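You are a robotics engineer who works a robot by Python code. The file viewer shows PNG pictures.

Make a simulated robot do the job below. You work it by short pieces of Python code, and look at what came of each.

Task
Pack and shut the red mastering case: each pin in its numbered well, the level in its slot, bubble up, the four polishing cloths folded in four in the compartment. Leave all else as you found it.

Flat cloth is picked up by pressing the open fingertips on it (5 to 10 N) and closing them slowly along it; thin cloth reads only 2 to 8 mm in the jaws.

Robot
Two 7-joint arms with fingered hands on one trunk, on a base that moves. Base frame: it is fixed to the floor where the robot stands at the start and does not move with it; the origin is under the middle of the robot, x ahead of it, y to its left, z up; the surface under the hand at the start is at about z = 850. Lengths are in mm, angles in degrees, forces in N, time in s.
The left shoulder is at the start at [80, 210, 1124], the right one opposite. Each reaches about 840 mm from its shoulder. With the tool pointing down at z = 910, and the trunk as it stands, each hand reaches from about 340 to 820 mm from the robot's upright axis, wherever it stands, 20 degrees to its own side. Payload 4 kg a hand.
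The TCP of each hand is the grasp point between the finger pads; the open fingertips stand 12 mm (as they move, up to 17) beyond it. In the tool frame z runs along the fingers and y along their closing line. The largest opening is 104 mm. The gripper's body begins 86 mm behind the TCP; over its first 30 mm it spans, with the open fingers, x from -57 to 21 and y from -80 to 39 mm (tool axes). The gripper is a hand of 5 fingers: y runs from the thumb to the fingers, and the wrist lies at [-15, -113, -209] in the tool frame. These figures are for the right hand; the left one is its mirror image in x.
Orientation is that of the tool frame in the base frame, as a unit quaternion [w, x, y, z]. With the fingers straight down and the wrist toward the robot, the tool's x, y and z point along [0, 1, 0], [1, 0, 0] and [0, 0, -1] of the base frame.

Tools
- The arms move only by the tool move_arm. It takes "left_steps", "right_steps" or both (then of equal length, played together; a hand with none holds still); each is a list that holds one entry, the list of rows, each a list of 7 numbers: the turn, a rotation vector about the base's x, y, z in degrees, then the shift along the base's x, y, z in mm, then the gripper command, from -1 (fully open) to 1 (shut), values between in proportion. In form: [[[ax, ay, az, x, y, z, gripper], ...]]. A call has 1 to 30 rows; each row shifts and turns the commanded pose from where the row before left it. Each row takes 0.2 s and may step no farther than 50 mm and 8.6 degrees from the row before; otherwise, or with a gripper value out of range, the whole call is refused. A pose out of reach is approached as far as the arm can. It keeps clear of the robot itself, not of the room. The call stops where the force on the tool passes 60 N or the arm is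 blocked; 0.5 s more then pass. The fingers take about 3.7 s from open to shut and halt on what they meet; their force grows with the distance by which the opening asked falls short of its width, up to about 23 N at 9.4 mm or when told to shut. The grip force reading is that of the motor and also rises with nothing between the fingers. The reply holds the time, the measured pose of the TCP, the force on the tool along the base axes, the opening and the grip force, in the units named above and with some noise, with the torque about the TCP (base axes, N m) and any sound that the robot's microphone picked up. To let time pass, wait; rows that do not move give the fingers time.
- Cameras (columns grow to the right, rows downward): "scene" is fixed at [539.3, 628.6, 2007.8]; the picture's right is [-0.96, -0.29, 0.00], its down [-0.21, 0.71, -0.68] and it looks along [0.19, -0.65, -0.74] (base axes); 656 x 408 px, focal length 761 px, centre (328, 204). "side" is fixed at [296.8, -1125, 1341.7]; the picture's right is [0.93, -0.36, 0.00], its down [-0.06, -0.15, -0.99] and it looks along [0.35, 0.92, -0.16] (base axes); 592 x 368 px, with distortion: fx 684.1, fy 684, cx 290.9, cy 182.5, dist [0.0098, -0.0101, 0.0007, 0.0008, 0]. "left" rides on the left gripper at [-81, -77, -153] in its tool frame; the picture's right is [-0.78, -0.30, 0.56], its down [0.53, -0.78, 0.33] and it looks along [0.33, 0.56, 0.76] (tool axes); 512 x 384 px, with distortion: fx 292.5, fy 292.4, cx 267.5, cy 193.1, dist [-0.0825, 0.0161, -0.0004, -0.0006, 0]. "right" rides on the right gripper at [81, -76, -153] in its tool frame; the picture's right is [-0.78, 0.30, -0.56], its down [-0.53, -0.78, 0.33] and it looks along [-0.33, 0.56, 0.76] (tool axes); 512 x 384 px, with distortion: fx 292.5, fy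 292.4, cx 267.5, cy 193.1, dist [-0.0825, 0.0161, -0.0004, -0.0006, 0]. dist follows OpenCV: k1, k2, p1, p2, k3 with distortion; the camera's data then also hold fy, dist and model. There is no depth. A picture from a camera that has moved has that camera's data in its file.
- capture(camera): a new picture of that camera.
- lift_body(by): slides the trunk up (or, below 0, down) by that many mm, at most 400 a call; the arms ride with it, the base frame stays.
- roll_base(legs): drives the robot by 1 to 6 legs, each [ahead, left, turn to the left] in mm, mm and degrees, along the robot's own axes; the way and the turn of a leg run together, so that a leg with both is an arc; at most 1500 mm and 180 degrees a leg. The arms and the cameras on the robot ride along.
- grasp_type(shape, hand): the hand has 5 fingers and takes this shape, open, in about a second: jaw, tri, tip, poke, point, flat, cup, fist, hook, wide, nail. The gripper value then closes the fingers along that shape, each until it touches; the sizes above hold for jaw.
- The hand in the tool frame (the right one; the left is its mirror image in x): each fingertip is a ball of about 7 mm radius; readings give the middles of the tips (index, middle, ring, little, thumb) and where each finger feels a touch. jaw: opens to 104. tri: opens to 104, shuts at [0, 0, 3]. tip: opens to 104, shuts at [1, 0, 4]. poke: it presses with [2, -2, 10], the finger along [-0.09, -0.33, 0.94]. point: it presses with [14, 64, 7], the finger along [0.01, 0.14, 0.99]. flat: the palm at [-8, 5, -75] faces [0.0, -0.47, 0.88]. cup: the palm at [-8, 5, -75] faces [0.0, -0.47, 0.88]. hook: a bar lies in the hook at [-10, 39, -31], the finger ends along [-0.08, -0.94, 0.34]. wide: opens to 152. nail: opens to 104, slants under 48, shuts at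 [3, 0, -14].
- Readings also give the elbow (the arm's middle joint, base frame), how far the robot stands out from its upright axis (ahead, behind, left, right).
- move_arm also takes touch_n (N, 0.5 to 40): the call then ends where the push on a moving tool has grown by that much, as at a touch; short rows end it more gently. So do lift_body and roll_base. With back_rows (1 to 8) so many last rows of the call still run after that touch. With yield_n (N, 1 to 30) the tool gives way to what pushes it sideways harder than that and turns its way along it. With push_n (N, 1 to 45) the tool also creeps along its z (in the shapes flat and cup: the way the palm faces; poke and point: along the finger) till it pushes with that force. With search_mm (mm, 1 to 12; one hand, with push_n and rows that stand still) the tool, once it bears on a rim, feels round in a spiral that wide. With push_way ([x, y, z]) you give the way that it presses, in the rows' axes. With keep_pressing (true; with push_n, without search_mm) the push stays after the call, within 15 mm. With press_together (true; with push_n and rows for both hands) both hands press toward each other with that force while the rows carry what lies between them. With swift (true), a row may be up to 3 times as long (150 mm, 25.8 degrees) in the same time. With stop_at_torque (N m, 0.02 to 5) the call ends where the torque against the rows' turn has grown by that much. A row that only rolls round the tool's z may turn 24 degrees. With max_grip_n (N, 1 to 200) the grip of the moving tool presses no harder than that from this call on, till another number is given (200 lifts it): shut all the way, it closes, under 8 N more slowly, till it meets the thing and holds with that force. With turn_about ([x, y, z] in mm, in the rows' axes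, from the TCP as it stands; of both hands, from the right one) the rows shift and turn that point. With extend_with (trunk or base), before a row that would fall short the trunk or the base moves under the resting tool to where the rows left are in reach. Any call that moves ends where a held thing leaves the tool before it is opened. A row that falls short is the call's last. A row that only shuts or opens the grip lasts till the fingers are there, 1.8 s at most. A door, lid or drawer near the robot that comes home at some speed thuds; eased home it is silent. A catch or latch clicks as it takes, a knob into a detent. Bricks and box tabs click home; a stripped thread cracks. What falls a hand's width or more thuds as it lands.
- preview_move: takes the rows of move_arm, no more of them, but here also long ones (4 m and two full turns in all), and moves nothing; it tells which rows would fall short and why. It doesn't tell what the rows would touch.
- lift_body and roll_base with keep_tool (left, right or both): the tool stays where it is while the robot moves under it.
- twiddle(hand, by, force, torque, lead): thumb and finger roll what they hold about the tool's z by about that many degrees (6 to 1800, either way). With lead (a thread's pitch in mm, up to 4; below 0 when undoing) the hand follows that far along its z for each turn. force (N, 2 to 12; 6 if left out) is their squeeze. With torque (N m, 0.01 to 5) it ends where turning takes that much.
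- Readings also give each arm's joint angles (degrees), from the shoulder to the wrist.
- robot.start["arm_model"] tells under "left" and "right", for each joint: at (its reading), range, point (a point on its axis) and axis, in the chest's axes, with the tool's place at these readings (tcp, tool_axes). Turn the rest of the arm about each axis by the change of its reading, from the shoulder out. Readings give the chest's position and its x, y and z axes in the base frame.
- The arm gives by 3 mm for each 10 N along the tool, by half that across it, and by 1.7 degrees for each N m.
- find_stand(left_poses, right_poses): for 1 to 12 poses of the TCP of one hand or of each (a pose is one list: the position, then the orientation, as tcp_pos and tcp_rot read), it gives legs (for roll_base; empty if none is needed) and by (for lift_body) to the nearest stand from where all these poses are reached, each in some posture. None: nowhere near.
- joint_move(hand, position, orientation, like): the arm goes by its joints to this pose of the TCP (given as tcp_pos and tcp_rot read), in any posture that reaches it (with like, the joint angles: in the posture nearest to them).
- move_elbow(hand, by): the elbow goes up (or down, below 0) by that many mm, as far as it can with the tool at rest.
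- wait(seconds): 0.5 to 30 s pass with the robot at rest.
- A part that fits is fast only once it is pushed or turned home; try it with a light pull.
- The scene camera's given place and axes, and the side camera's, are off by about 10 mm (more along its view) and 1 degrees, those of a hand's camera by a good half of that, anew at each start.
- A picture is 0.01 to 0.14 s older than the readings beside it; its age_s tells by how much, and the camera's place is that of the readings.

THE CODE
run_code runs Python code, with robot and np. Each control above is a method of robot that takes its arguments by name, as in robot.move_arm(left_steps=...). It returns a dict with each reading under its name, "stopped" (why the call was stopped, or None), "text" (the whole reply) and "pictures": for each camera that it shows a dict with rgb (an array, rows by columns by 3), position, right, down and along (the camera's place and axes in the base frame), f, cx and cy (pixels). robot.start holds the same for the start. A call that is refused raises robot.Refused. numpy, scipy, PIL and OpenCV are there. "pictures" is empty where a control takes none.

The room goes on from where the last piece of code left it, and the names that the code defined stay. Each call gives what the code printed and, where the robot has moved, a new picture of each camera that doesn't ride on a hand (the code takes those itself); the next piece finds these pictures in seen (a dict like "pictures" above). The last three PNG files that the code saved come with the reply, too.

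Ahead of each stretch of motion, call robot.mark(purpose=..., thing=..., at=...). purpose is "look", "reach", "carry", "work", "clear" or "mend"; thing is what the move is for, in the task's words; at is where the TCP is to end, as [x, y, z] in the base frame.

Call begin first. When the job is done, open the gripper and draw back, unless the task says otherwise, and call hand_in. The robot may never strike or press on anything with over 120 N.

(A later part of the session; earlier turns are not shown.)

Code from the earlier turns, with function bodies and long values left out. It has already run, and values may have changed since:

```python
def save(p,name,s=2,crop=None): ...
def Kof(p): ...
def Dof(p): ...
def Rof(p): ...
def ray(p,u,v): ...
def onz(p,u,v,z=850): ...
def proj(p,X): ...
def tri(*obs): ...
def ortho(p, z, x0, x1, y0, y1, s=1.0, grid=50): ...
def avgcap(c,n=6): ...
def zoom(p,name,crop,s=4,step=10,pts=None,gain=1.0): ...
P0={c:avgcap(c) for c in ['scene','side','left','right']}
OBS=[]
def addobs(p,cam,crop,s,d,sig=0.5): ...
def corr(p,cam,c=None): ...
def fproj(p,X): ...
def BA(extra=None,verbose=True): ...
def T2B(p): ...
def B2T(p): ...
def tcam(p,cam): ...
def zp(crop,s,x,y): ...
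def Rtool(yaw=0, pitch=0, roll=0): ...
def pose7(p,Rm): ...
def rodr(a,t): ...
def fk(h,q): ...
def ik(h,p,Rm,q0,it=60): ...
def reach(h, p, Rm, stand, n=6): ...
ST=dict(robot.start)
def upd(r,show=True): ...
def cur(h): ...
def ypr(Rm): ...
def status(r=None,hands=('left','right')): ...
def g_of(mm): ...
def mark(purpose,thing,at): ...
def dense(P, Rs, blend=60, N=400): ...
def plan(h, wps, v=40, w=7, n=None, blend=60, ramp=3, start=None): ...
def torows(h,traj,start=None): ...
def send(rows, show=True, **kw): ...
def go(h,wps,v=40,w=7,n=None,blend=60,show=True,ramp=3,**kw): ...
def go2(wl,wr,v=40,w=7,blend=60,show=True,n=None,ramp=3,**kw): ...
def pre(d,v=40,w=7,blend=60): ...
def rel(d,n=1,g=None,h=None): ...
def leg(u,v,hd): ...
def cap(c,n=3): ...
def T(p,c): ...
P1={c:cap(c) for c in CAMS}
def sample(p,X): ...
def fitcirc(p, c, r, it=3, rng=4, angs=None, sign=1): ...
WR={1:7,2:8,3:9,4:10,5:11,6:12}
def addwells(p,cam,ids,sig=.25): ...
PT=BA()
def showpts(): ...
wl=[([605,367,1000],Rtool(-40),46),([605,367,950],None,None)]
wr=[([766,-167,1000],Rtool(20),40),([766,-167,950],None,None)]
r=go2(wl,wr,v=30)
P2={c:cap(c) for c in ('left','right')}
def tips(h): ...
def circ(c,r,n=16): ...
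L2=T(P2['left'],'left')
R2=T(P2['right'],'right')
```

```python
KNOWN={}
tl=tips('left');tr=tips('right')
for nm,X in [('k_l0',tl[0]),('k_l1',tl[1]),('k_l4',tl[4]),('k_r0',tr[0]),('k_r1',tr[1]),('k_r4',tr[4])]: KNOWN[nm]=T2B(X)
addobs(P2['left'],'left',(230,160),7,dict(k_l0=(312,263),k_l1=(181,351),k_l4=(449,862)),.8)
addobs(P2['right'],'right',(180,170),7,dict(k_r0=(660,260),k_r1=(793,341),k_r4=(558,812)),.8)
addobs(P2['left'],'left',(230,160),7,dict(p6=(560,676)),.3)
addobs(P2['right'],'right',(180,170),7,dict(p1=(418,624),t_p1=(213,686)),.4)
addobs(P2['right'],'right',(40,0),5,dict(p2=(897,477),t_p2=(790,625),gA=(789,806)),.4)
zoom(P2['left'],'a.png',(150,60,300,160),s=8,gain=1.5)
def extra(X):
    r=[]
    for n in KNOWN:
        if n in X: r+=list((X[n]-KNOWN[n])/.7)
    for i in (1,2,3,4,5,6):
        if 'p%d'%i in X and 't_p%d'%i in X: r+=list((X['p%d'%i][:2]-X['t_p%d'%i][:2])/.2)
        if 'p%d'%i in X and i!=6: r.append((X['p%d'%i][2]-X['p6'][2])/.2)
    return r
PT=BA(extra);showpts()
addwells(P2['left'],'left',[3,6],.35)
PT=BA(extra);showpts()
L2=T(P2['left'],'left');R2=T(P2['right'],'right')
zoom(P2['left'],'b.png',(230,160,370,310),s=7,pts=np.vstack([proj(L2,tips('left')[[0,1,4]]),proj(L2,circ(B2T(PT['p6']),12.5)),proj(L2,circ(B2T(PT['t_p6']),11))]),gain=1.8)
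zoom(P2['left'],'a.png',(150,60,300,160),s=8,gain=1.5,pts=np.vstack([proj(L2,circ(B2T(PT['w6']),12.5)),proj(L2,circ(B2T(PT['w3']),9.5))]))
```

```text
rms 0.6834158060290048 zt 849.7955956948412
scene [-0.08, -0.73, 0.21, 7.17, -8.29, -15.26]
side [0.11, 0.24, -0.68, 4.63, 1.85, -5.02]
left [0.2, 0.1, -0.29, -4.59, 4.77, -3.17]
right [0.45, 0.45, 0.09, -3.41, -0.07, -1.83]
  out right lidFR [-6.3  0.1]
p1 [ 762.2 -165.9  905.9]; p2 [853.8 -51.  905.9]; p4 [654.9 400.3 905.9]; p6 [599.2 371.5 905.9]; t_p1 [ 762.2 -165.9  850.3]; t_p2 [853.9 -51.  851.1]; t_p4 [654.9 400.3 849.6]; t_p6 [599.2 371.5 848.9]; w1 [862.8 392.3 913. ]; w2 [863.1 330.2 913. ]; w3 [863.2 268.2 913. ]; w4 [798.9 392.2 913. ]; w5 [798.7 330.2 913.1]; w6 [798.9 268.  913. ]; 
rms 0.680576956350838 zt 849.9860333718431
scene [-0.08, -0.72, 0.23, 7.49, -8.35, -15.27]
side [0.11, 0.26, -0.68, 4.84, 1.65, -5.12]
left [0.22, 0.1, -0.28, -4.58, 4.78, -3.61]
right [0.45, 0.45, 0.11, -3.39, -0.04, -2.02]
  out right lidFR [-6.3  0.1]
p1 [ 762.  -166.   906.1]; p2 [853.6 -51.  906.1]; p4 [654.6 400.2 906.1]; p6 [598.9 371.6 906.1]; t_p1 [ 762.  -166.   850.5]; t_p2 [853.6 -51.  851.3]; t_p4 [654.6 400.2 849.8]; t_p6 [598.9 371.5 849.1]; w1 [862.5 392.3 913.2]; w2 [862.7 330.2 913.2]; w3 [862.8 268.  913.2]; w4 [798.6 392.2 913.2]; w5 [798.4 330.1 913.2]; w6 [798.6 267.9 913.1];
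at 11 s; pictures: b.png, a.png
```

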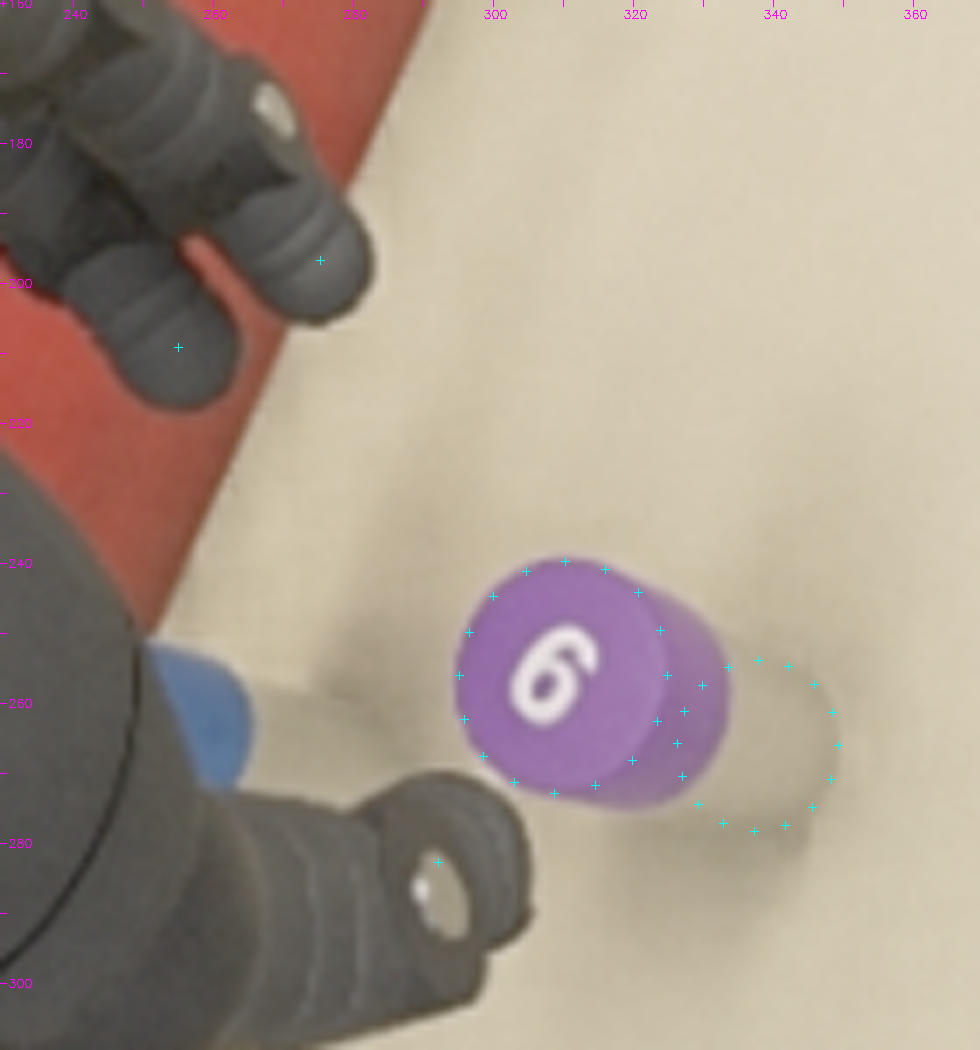

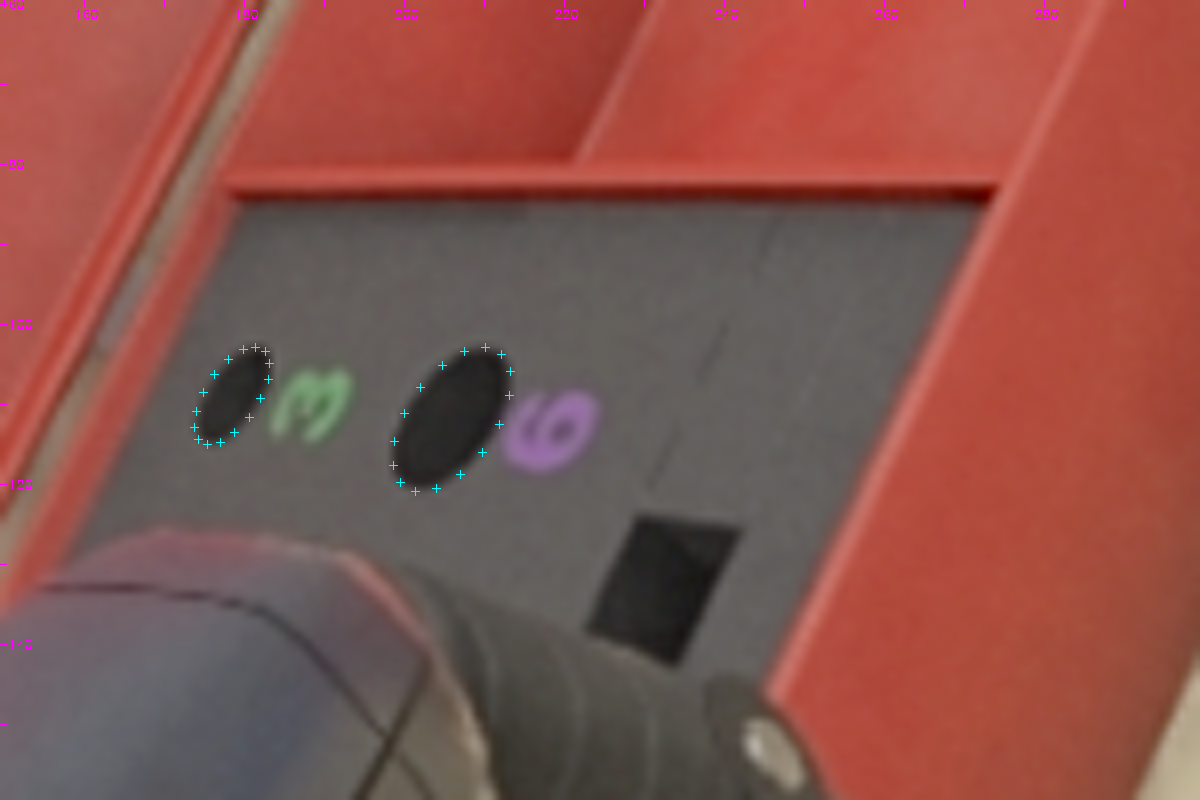

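```python
PIN={i:B2T(PT['p%d'%i]) for i in (1,2,4,6)};WELL={i:B2T(PT['w%d'%i]) for i in range(1,7)}
def gp(i,Rm,off): return np.r_[PIN[i][:2],899.]-off*Rm[:,1]
Rl=Rtool(-40);Rr_=Rtool(20)
pl=gp(6,Rl,1.5);pr=gp(1,Rr_,2.0)
mark('reach','pin 6',pl)
r=go2([(pl+[0,0,22],Rl,42),(pl,)],[(pr+[0,0,22],Rr_,34),(pr,)],v=14)
print(pl,pr)
P3={c:cap(c) for c in ('left','right')}
L3=T(P3['left'],'left');R3=T(P3['right'],'right')
zoom(P3['left'],'a.png',(220,170,360,320),s=6,pts=np.vstack([proj(L3,tips('left')[[0,1,4]]),proj(L3,circ(PIN[6],12.5))]),gain=1.6)
zoom(P3['right'],'b.png',(190,170,330,320),s=6,pts=np.vstack([proj(R3,tips('right')[[0,1,4]]),proj(R3,circ(PIN[1],7.5))]),gain=1.6)
```

```text
> left joints allow a turn about the tool's z of: [80.0, -40.0]
  > right joints allow a turn about the tool's z of: [180.0, -70.0]
t 12.8 base [215.6 247.8] -0.6 chest z 1232.8
  l [598.  372.3 899.4] [-39.9   0.1  -0. ] F [0.6 0.2 1.5] gap 41.4 gf 0.1 elb [ 389.  188. 1140.] q [-67, 70, 114, 123, -24, -90, -104]
  r [ 760.1 -165.7  898.5] [20.1 -0.2  0. ] F [0.9 1.  1.1] gap 33.1 gf 0.0 elb [ 371. -169. 1030.] q [65, 50, -56, 72, 60, -71, -33]
[597.7 372.5 899. ] [ 760.2 -166.7  899. ]
at 13 s; pictures: scene, side, a.png, b.png
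```

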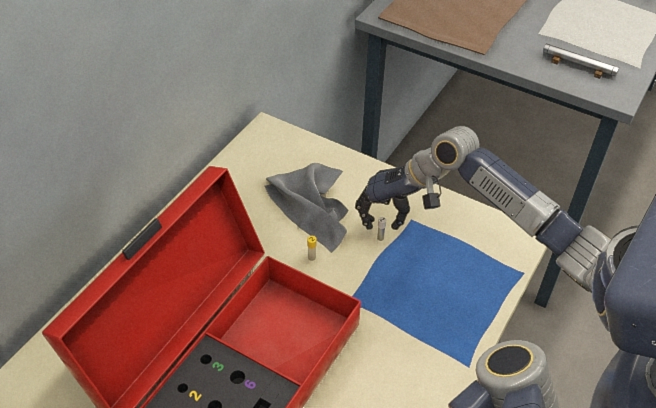

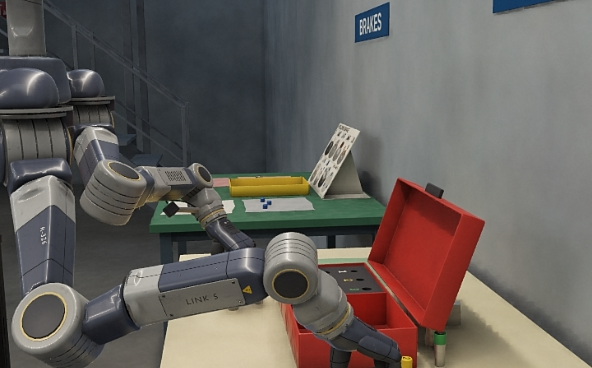

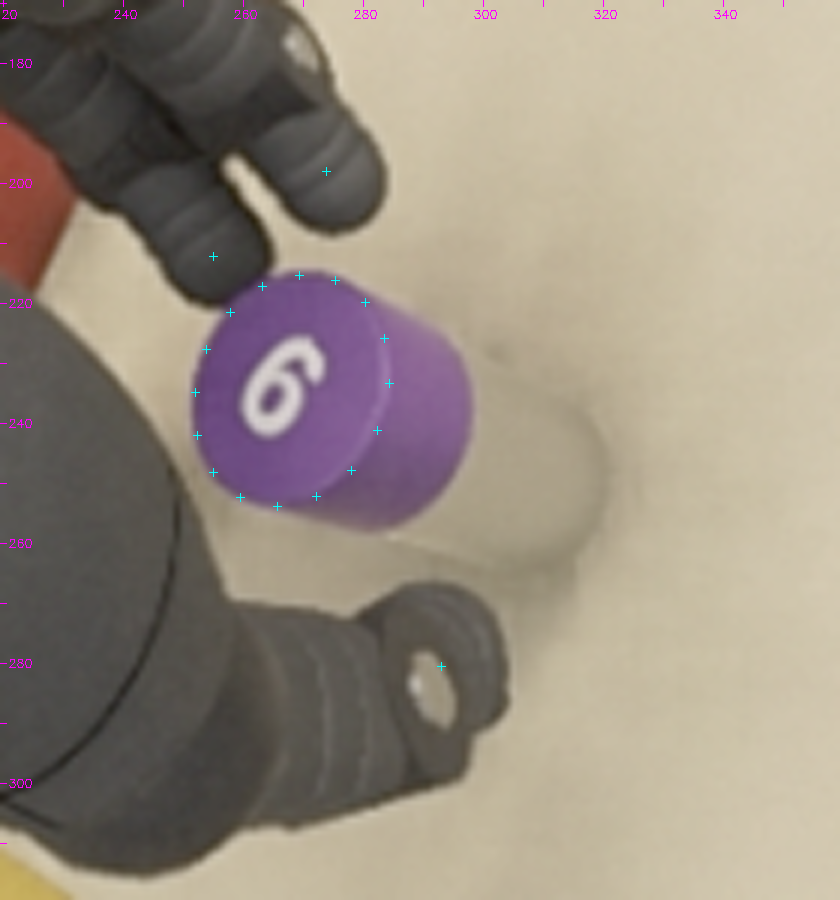

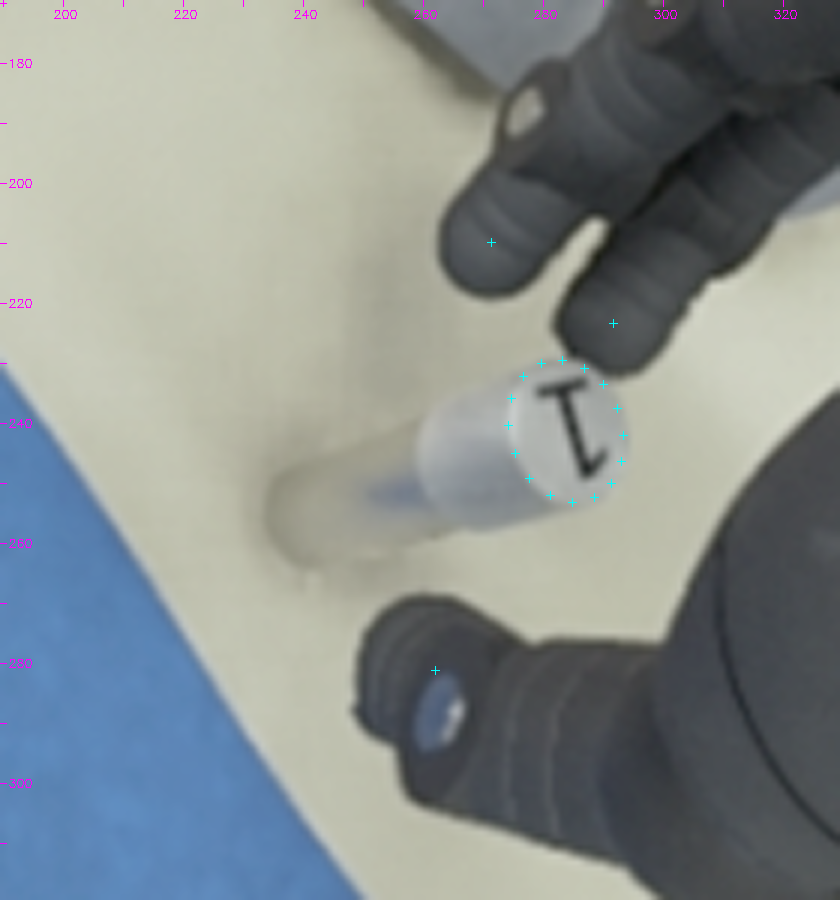

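```python
def grip(d,n=1,show=True,**kw): return send({h:[[0]*6+[d[h]]]*n for h in d},show,**kw)
r=grip({'left':1.,'right':1.},max_grip_n=10)
print([l for l in r['text'].split('\n') if 'finger' in l])
P3={c:cap(c) for c in ('left','right')}
L3=T(P3['left'],'left');R3=T(P3['right'],'right')
zoom(P3['left'],'a.png',(220,170,360,320),s=6,pts=np.vstack([proj(L3,circ(PIN[6],12.5)),proj(L3,circ(PIN[6]-[0,0,56],11))]),gain=1.6)
zoom(P3['right'],'b.png',(190,170,330,320),s=6,pts=np.vstack([proj(R3,circ(PIN[1],7.5)),proj(R3,circ(PIN[1]-[0,0,56],6))]),gain=1.6)
```

```text
> left_touch: [[-6.9, 12.7, 3.8], [5.5, 11.8, 3.4], -, -, [-1.2, -11.9, 3.3]]
  > right_touch: [[4.8, 6.1, 3.9], [-5.1, 8.5, 2.5], -, -, [0.1, -7.2, 3.1]]
  > left joints allow a turn about the tool's z of: [80.0, -40.0]
  > right joints allow a turn about the tool's z of: [180.0, -70.0]
t 14.7 base [215.6 247.8] -0.6 chest z 1232.7
  l [597.9 372.  899.2] [-40.2  -0.1   0. ] F [0.3 0.5 1.5] gap 19.8 gf 10.0 elb [ 389.  188. 1139.] q [-67, 70, 113, 122, -24, -91, -104]
  r [ 760.2 -165.7  898.6] [20.1 -0.2  0. ] F [0.8 0.6 1. ] gap 9.4 gf 7.1 elb [ 371. -169. 1030.] q [65, 50, -56, 72, 60, -71, -33]
['left_finger_gap: 19.8', 'left_fingertips: [[-9.4, 16.4, 3.7], [8.6, 16.0, 3.5], [24.8, -6.8, -62.7], [36.0, -6.4, -67.5], [-0.2, -17.8, 2.4]]', 'right_finger_gap: 9.4', 'right_fingertips: [[9.3, 9.4, 3.7], [-8.7, 12.1, 2.7], [-25.3, -7.8, -60.2], [-36.1, -7.8, -66.8], [0.1, -13.1, 3.1]]']
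at 15 s; pictures: scene, side, a.png, b.png
```

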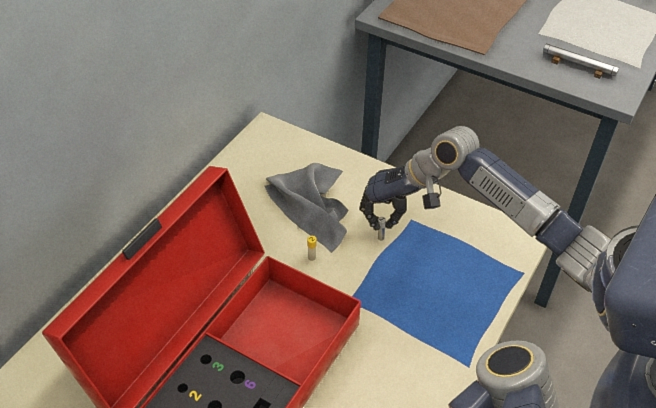

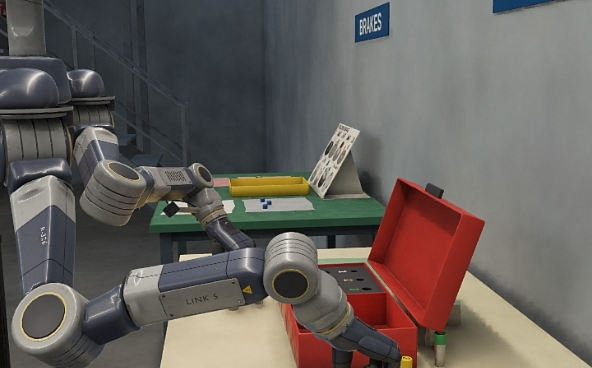

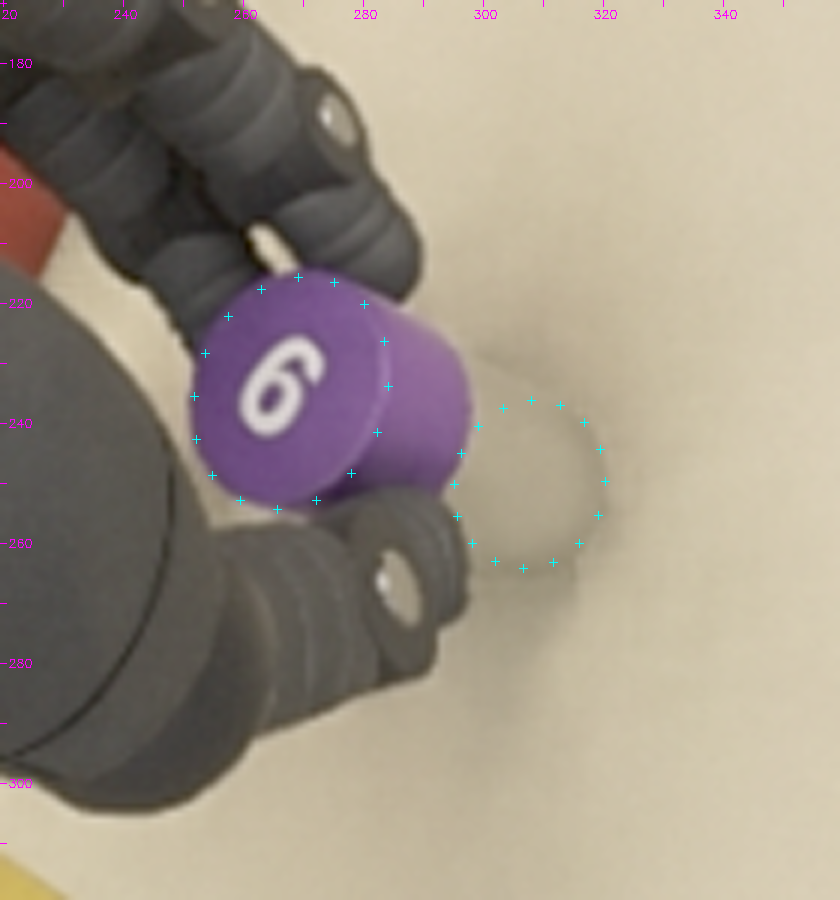

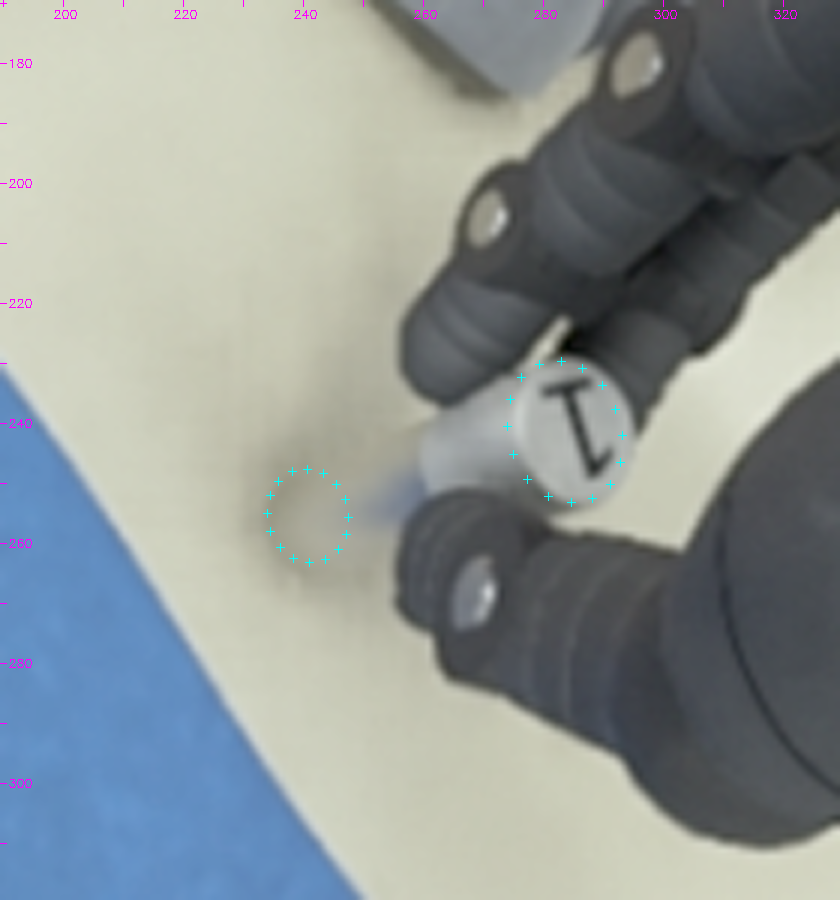

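```python
HOLD={}
def held(h,i):
    p,Rm=cur(h);HOLD[h]=Rm.T@(np.r_[PIN[i][:2],850.]-p);print('bottom in tool',HOLD[h])
held('left',6);held('right',1)
def over(h,i,Rm,dz): return WELL[i]+[0,0,dz]-Rm@HOLD[h]
Rl=Rtool(-30);tl=over('left',6,Rl,6)
pl=cur('left')[0];pr=cur('right')[0]
mark('carry','pin 6',tl)
r=go2([(np.r_[pl[:2],1000],),(np.r_[tl[:2],1000],Rl),(tl,)],[(np.r_[pr[:2],1000],),([790,-70,1005],Rtool(25))],v=32,blend=45)
print(tl)
def pinview(h,i,name,dz=None):
    p=cap(h);Q=T(p,h);tp,Rm=cur(h);b=tp+Rm@HOLD[h];c=proj(Q,b)[0].astype(int)
    zoom(p,name,(max(0,c[0]-70),max(0,c[1]-55),c[0]+70,c[1]+55),s=7,pts=np.vstack([proj(Q,circ(b,WR[i]-1)),proj(Q,circ(WELL[i],WR[i]+.5,8)),proj(Q,circ(b-Rm[:,2]*56,WR[i]+.5))]),gain=1.6);print('bottom-well',b-WELL[i]);return p
p=pinview('left',6,'a.png');save(p,'b.png')
save(cap('right'),'c.png')
```

```text
bottom in tool [ 0.2  1.1 49.2]
bottom in tool [-0.9  1.7 48.6]
  > left_touch: [[-7.1, 11.8, 4.2], [5.5, 12.1, 2.9], -, -, [-1.0, -12.2, 3.4]]
  > right_touch: [[4.9, 6.3, 4.3], [-4.7, 7.8, 2.3], -, -, [0.3, -7.1, 3.7]]
  > left joints allow a turn about the tool's z of: [100.0, -130.0]
  > right joints allow a turn about the tool's z of: [100.0, -90.0]
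t 18.0 base [215.6 247.8] -0.6 chest z 1233.0
  l [797.4 268.6 967.7] [-30.   -0.   -0.1] F [-0.8 -0.2 -0.7] gap 19.8 gf 10.2 elb [ 438.  199. 1180.] q [-57, 80, 90, 82, -48, -69, -61]
  r [ 790.2  -70.7 1005.4] [25.1  0.3  0.1] F [ 0.8  0.9 -1. ] gap 9.4 gf 7.0 elb [ 429. -178. 1074.] q [54, 60, -53, 81, 62, -80, -17]
[797.5 268.3 968.3]
bottom-well [-0.1  0.2  5.4]
at 18 s; pictures: scene, side, a.png, b.png, c.png
```

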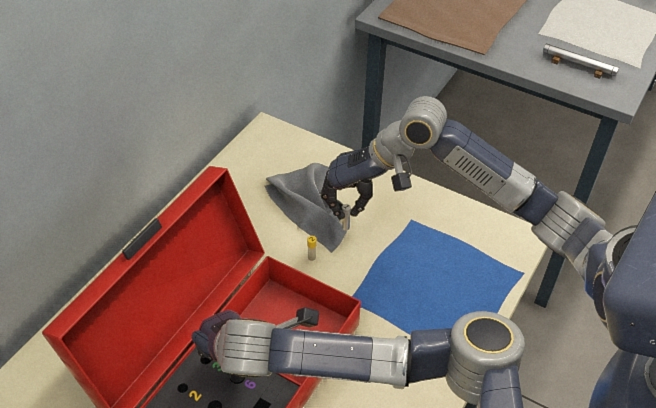

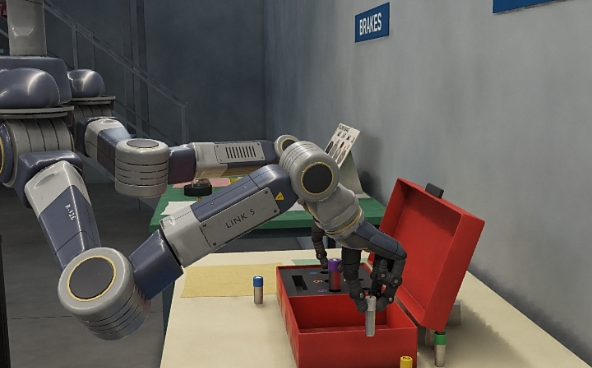

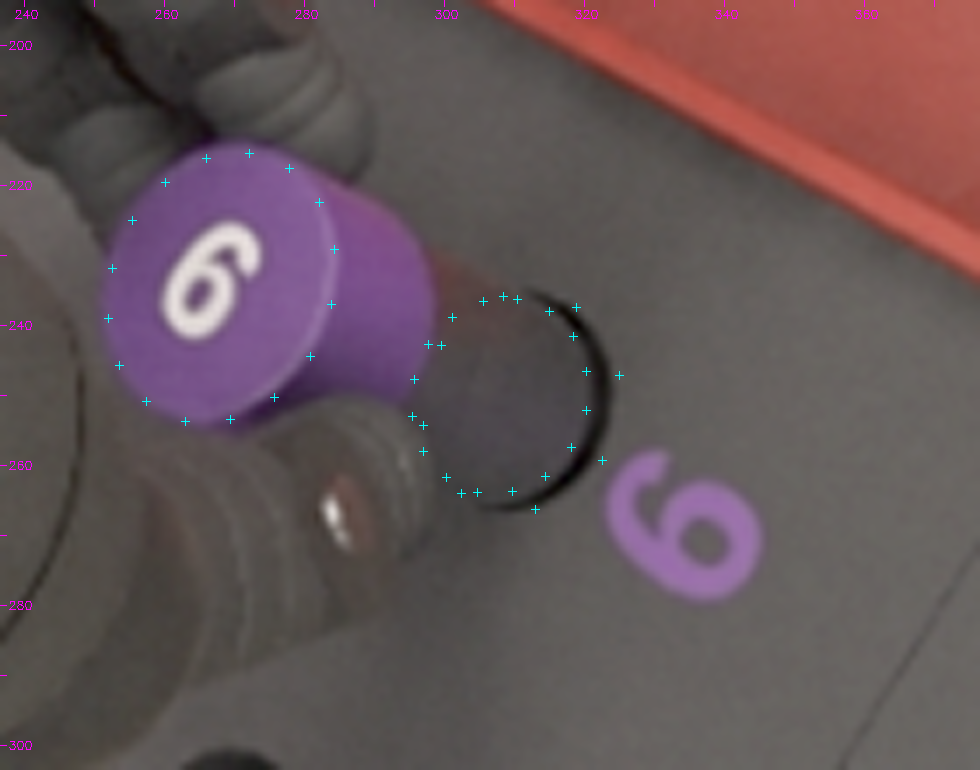

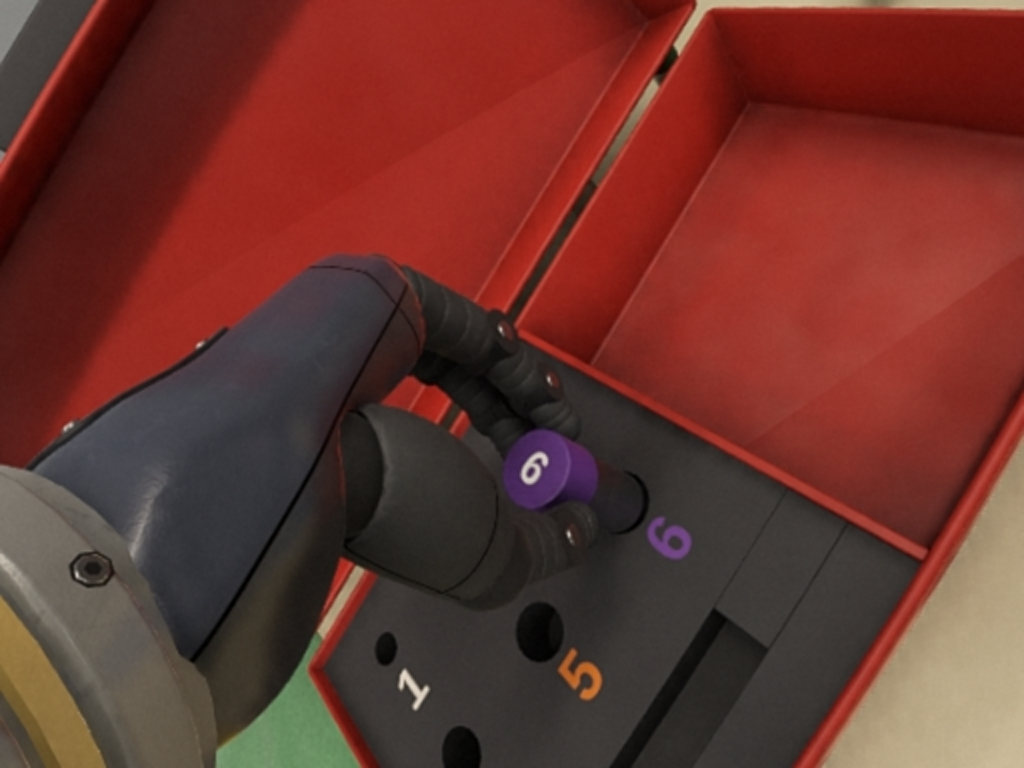

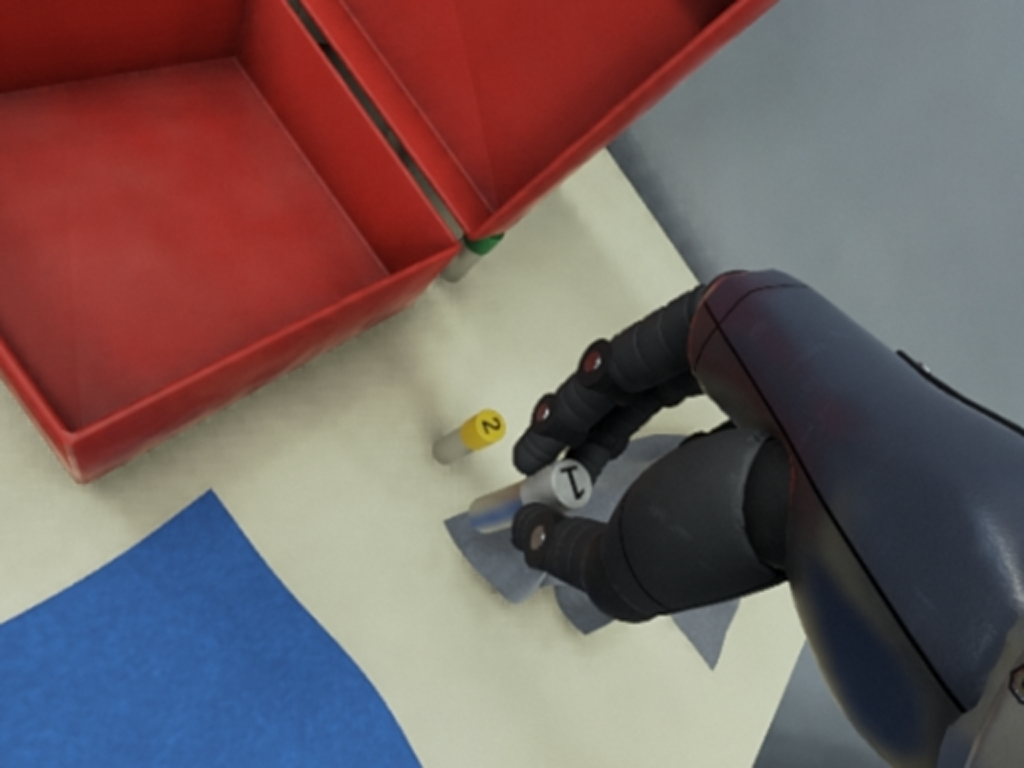

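```python
mark('carry','pin 6',cur('left')[0]-[0,0,38])
r=send({'left':rel([0.3,0.3,-42],11,h='left')},touch_n=5)
p=pinview('left',6,'a.png')
```

```text
STOPPED: stopped in row 10 (left hand): the force on the tool changed by as much as was asked; the commanded pose now lies on the row's line, as far along as the tool got
  > left_touch: [[-6.9, 12.6, 3.4], [6.5, 11.5, 4.3], -, -, [-0.7, -12.2, 2.4]]
  > right_touch: [[4.8, 5.5, 3.8], [-4.6, 7.2, 3.1], -, -, [-0.4, -7.1, 3.0]]
  > left joints allow a turn about the tool's z of: [100.0, -130.0]
  > stopped in row 10 (left hand): the force on the tool changed by as much as was asked; the commanded pose now lies on the row's line, as far along as the tool got
t 20.5 base [215.6 247.8] -0.6 chest z 1233.1
  l [797.7 268.3 938.6] [-30.    0.1  -0.1] F [0.9 0.2 1.8] gap 20.2 gf 10.1 elb [ 437.  202. 1167.] q [-57, 77, 92, 81, -45, -66, -62]
  r [ 790.5  -70.3 1005.1] [25.1  0.3  0.1] F [ 0.3  1.7 -1. ] gap 9.0 gf 6.4 elb [ 429. -178. 1074.] q [54, 60, -53, 81, 62, -80, -17]
bottom-well [  0.2  -0.1 -23.7]
at 20 s; pictures: scene, side, a.png
```

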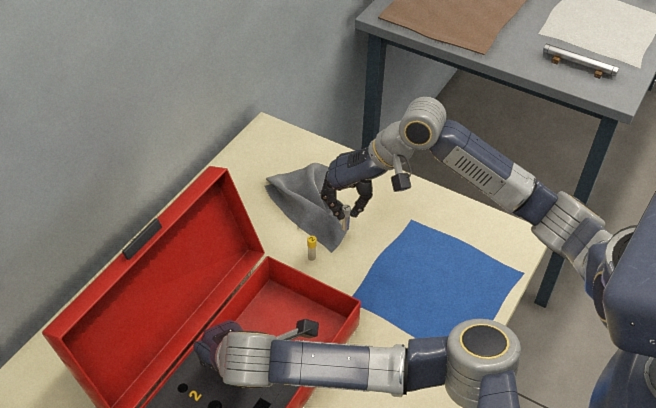

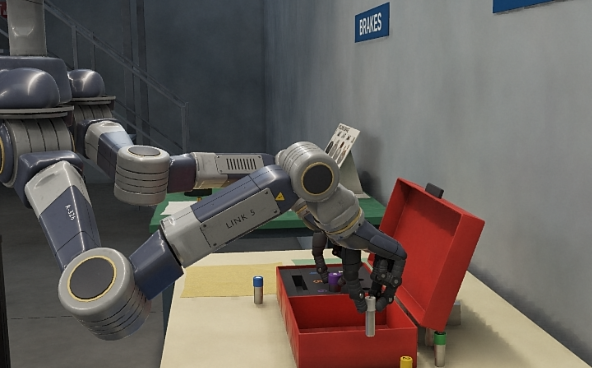

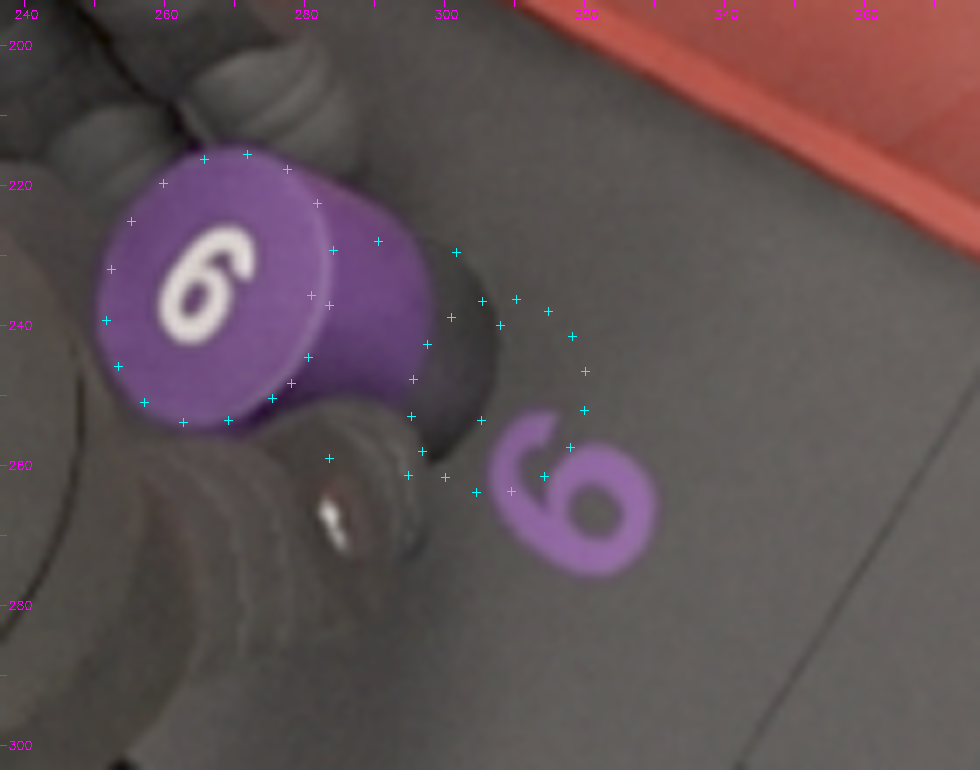

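```python
zoom(P0['scene'],'c.png',(220,362,255,392),s=20,step=5,gain=2,pts=proj(T(P0['scene'],'scene'),circ(WELL[6]-[0,0,24],12.5,32)))
pl=cur('left')[0];pr=cur('right')[0]
mark('clear','pin 6',pl+[0,0,50])
grip({'left':g_of(36)},show=False)
Rl=Rtool(-50);g4=gp(4,Rl,1.5)
Rr_=Rtool(35);t1=over('right',1,Rr_,6)
mark('reach','pin 4',g4)
r=go2([(np.r_[pl[:2],990],None,38),(np.r_[g4[:2],990],Rl),(g4+[0,0,45],)],[([815,30,1010],Rtool(28))],v=32,blend=40,show=False)
mark('carry','pin 1',t1)
r=go2([(g4,)],[(np.r_[t1[:2],1012],Rr_),(t1,)],v=36,blend=40)
p=pinview('right',1,'a.png')
p=cap('left');Q=T(p,'left');zoom(p,'b.png',(220,170,360,320),s=6,pts=np.vstack([proj(Q,circ(PIN[4],10.5))]),gain=1.6)
```

```text
> left_touch: [-, [13.8, 51.2, -21.6], -, -, -]
  > right_touch: [[5.4, 4.6, 3.9], [-6.3, 7.4, 2.7], -, -, [-1.3, -6.8, 3.1]]
  > left joints allow a turn about the tool's z of: [80.0, -70.0]
  > right joints allow a turn about the tool's z of: [40.0, -30.0]
t 28.0 base [215.5 247.8] -0.6 chest z 1234.1
  l [652.4 402.3 899.7] [-50.1  -0.   -0.1] F [-4.2 -0.9  4.5] gap 39.1 gf 0.0 elb [ 460.  228. 1132.] q [-50, 69, 104, 108, -31, -98, -111]
  r [859.8 393.5 967.8] [34.8  0.2  0.3] F [ 1.7  0.3 -0.5] gap 8.5 gf 6.9 elb [ 574.   92. 1139.] q [-14, 74, -58, 38, 47, -59, 12]
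bottom-well [-0.8  1.9  6. ]
at 28 s; pictures: scene, side, c.png, a.png, b.png
```

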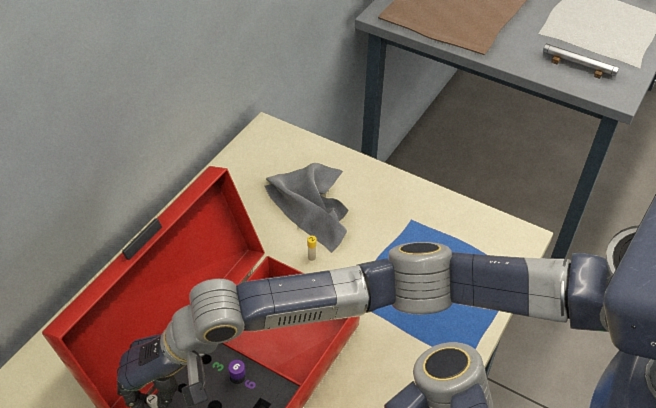

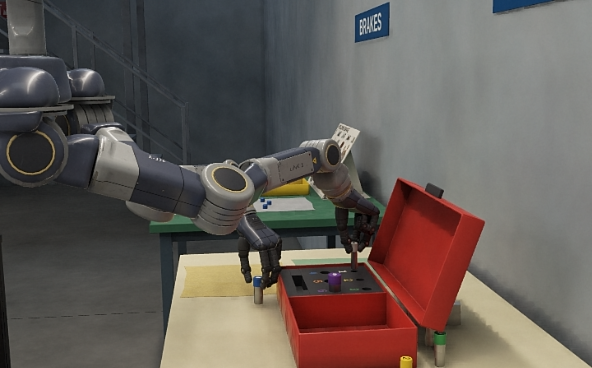

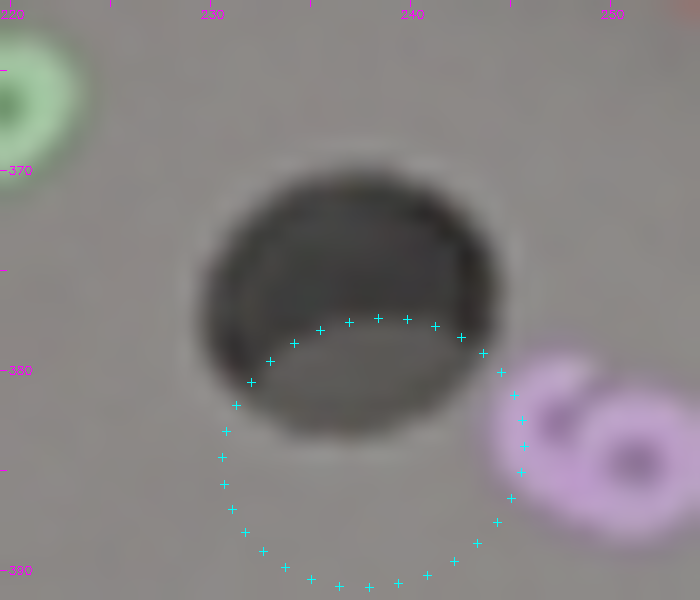

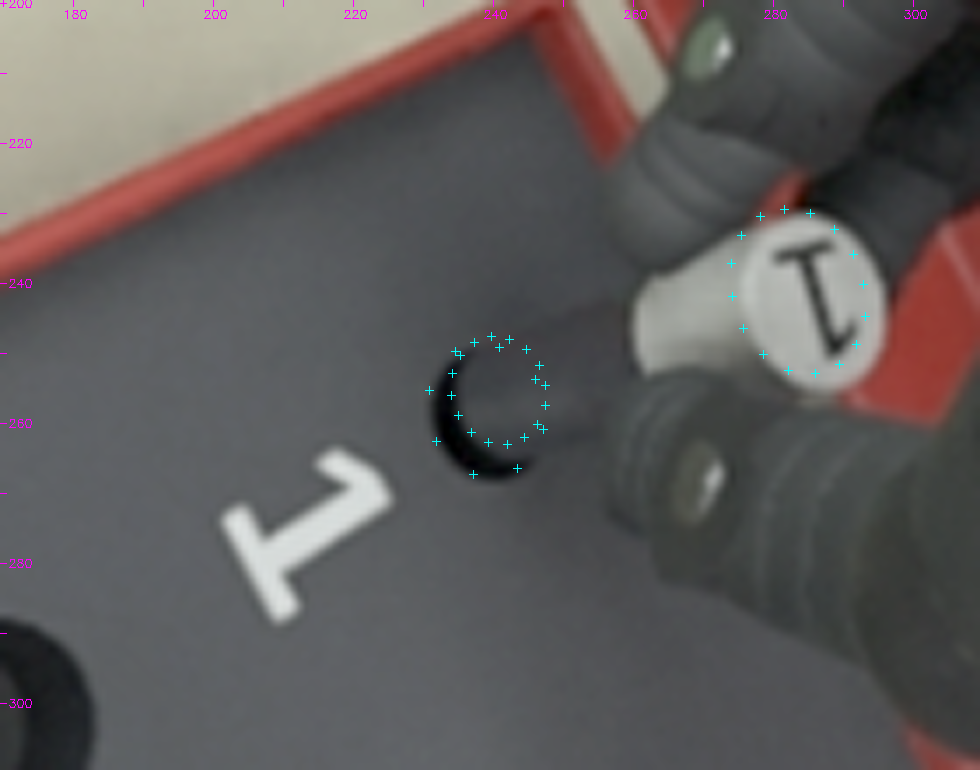

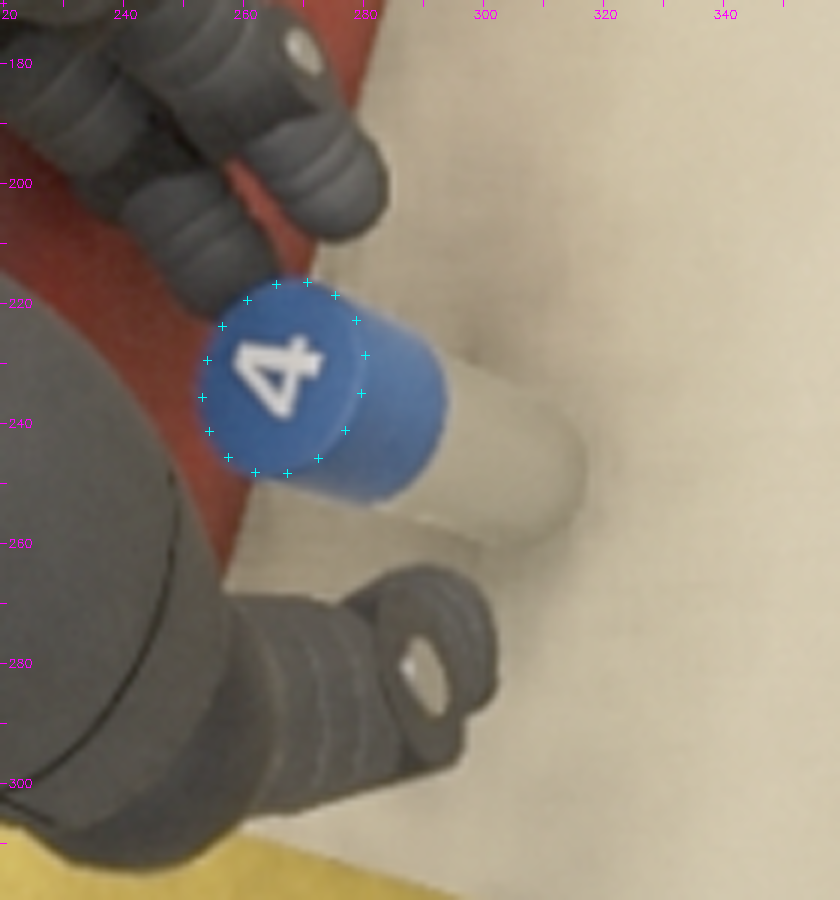

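```python
mark('carry','pin 1',t1-[0,0,30])
rows_r=rel([1.0,-2.6,-1.5],2,h='right')+rel([0,0,0],1,h='right')+rel([0,0,-31],8,h='right')
r=send({'right':rows_r,'left':[[0]*6+[1.]]*len(rows_r)},touch_n=5,max_grip_n=10)
p=pinview('right',1,'a.png')
held('left',4)
p=cap('left');Q=T(p,'left');zoom(p,'b.png',(220,170,360,320),s=6,pts=np.vstack([proj(Q,circ(PIN[4],10.5)),proj(Q,circ(PIN[4]-[0,0,56],9))]),gain=1.6)
```

```text
STOPPED: stopped in row 6 (right hand): the force on the tool changed by as much as was asked; the commanded pose now lies on the row's line, as far along as the tool got
  > left_touch: [[-6.5, 10.6, 4.0], [6.3, 10.3, 4.1], -, -, [0.8, -8.3, 2.7]]
  > right_touch: [[4.6, 5.5, 4.3], [-5.8, 8.3, 4.5], -, -, [-1.3, -5.4, 3.1]]
  > left joints allow a turn about the tool's z of: [80.0, -70.0]
  > right joints allow a turn about the tool's z of: [40.0, -30.0]
  > stopped in row 6 (right hand): the force on the tool changed by as much as was asked; the commanded pose now lies on the row's line, as far along as the tool got
t 29.7 base [215.6 247.8] -0.6 chest z 1233.7
  l [653.4 402.6 898.9] [-49.9  -0.3  -0.2] F [ 0.8 -1.   0.1] gap 16.1 gf 8.9 elb [ 462.  228. 1135.] q [-50, 70, 104, 108, -32, -97, -111]
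  r [862.2 391.2 963.5] [34.8  0.1  0.3] F [0.6 0.1 0.9] gap 7.6 gf 8.3 elb [ 574.   92. 1137.] q [-14, 73, -57, 38, 47, -58, 12]
bottom-well [ 1.6 -0.6  1.7]
bottom in tool [-0.5  2.8 48.9]
at 30 s; pictures: scene, side, a.png, b.png
```

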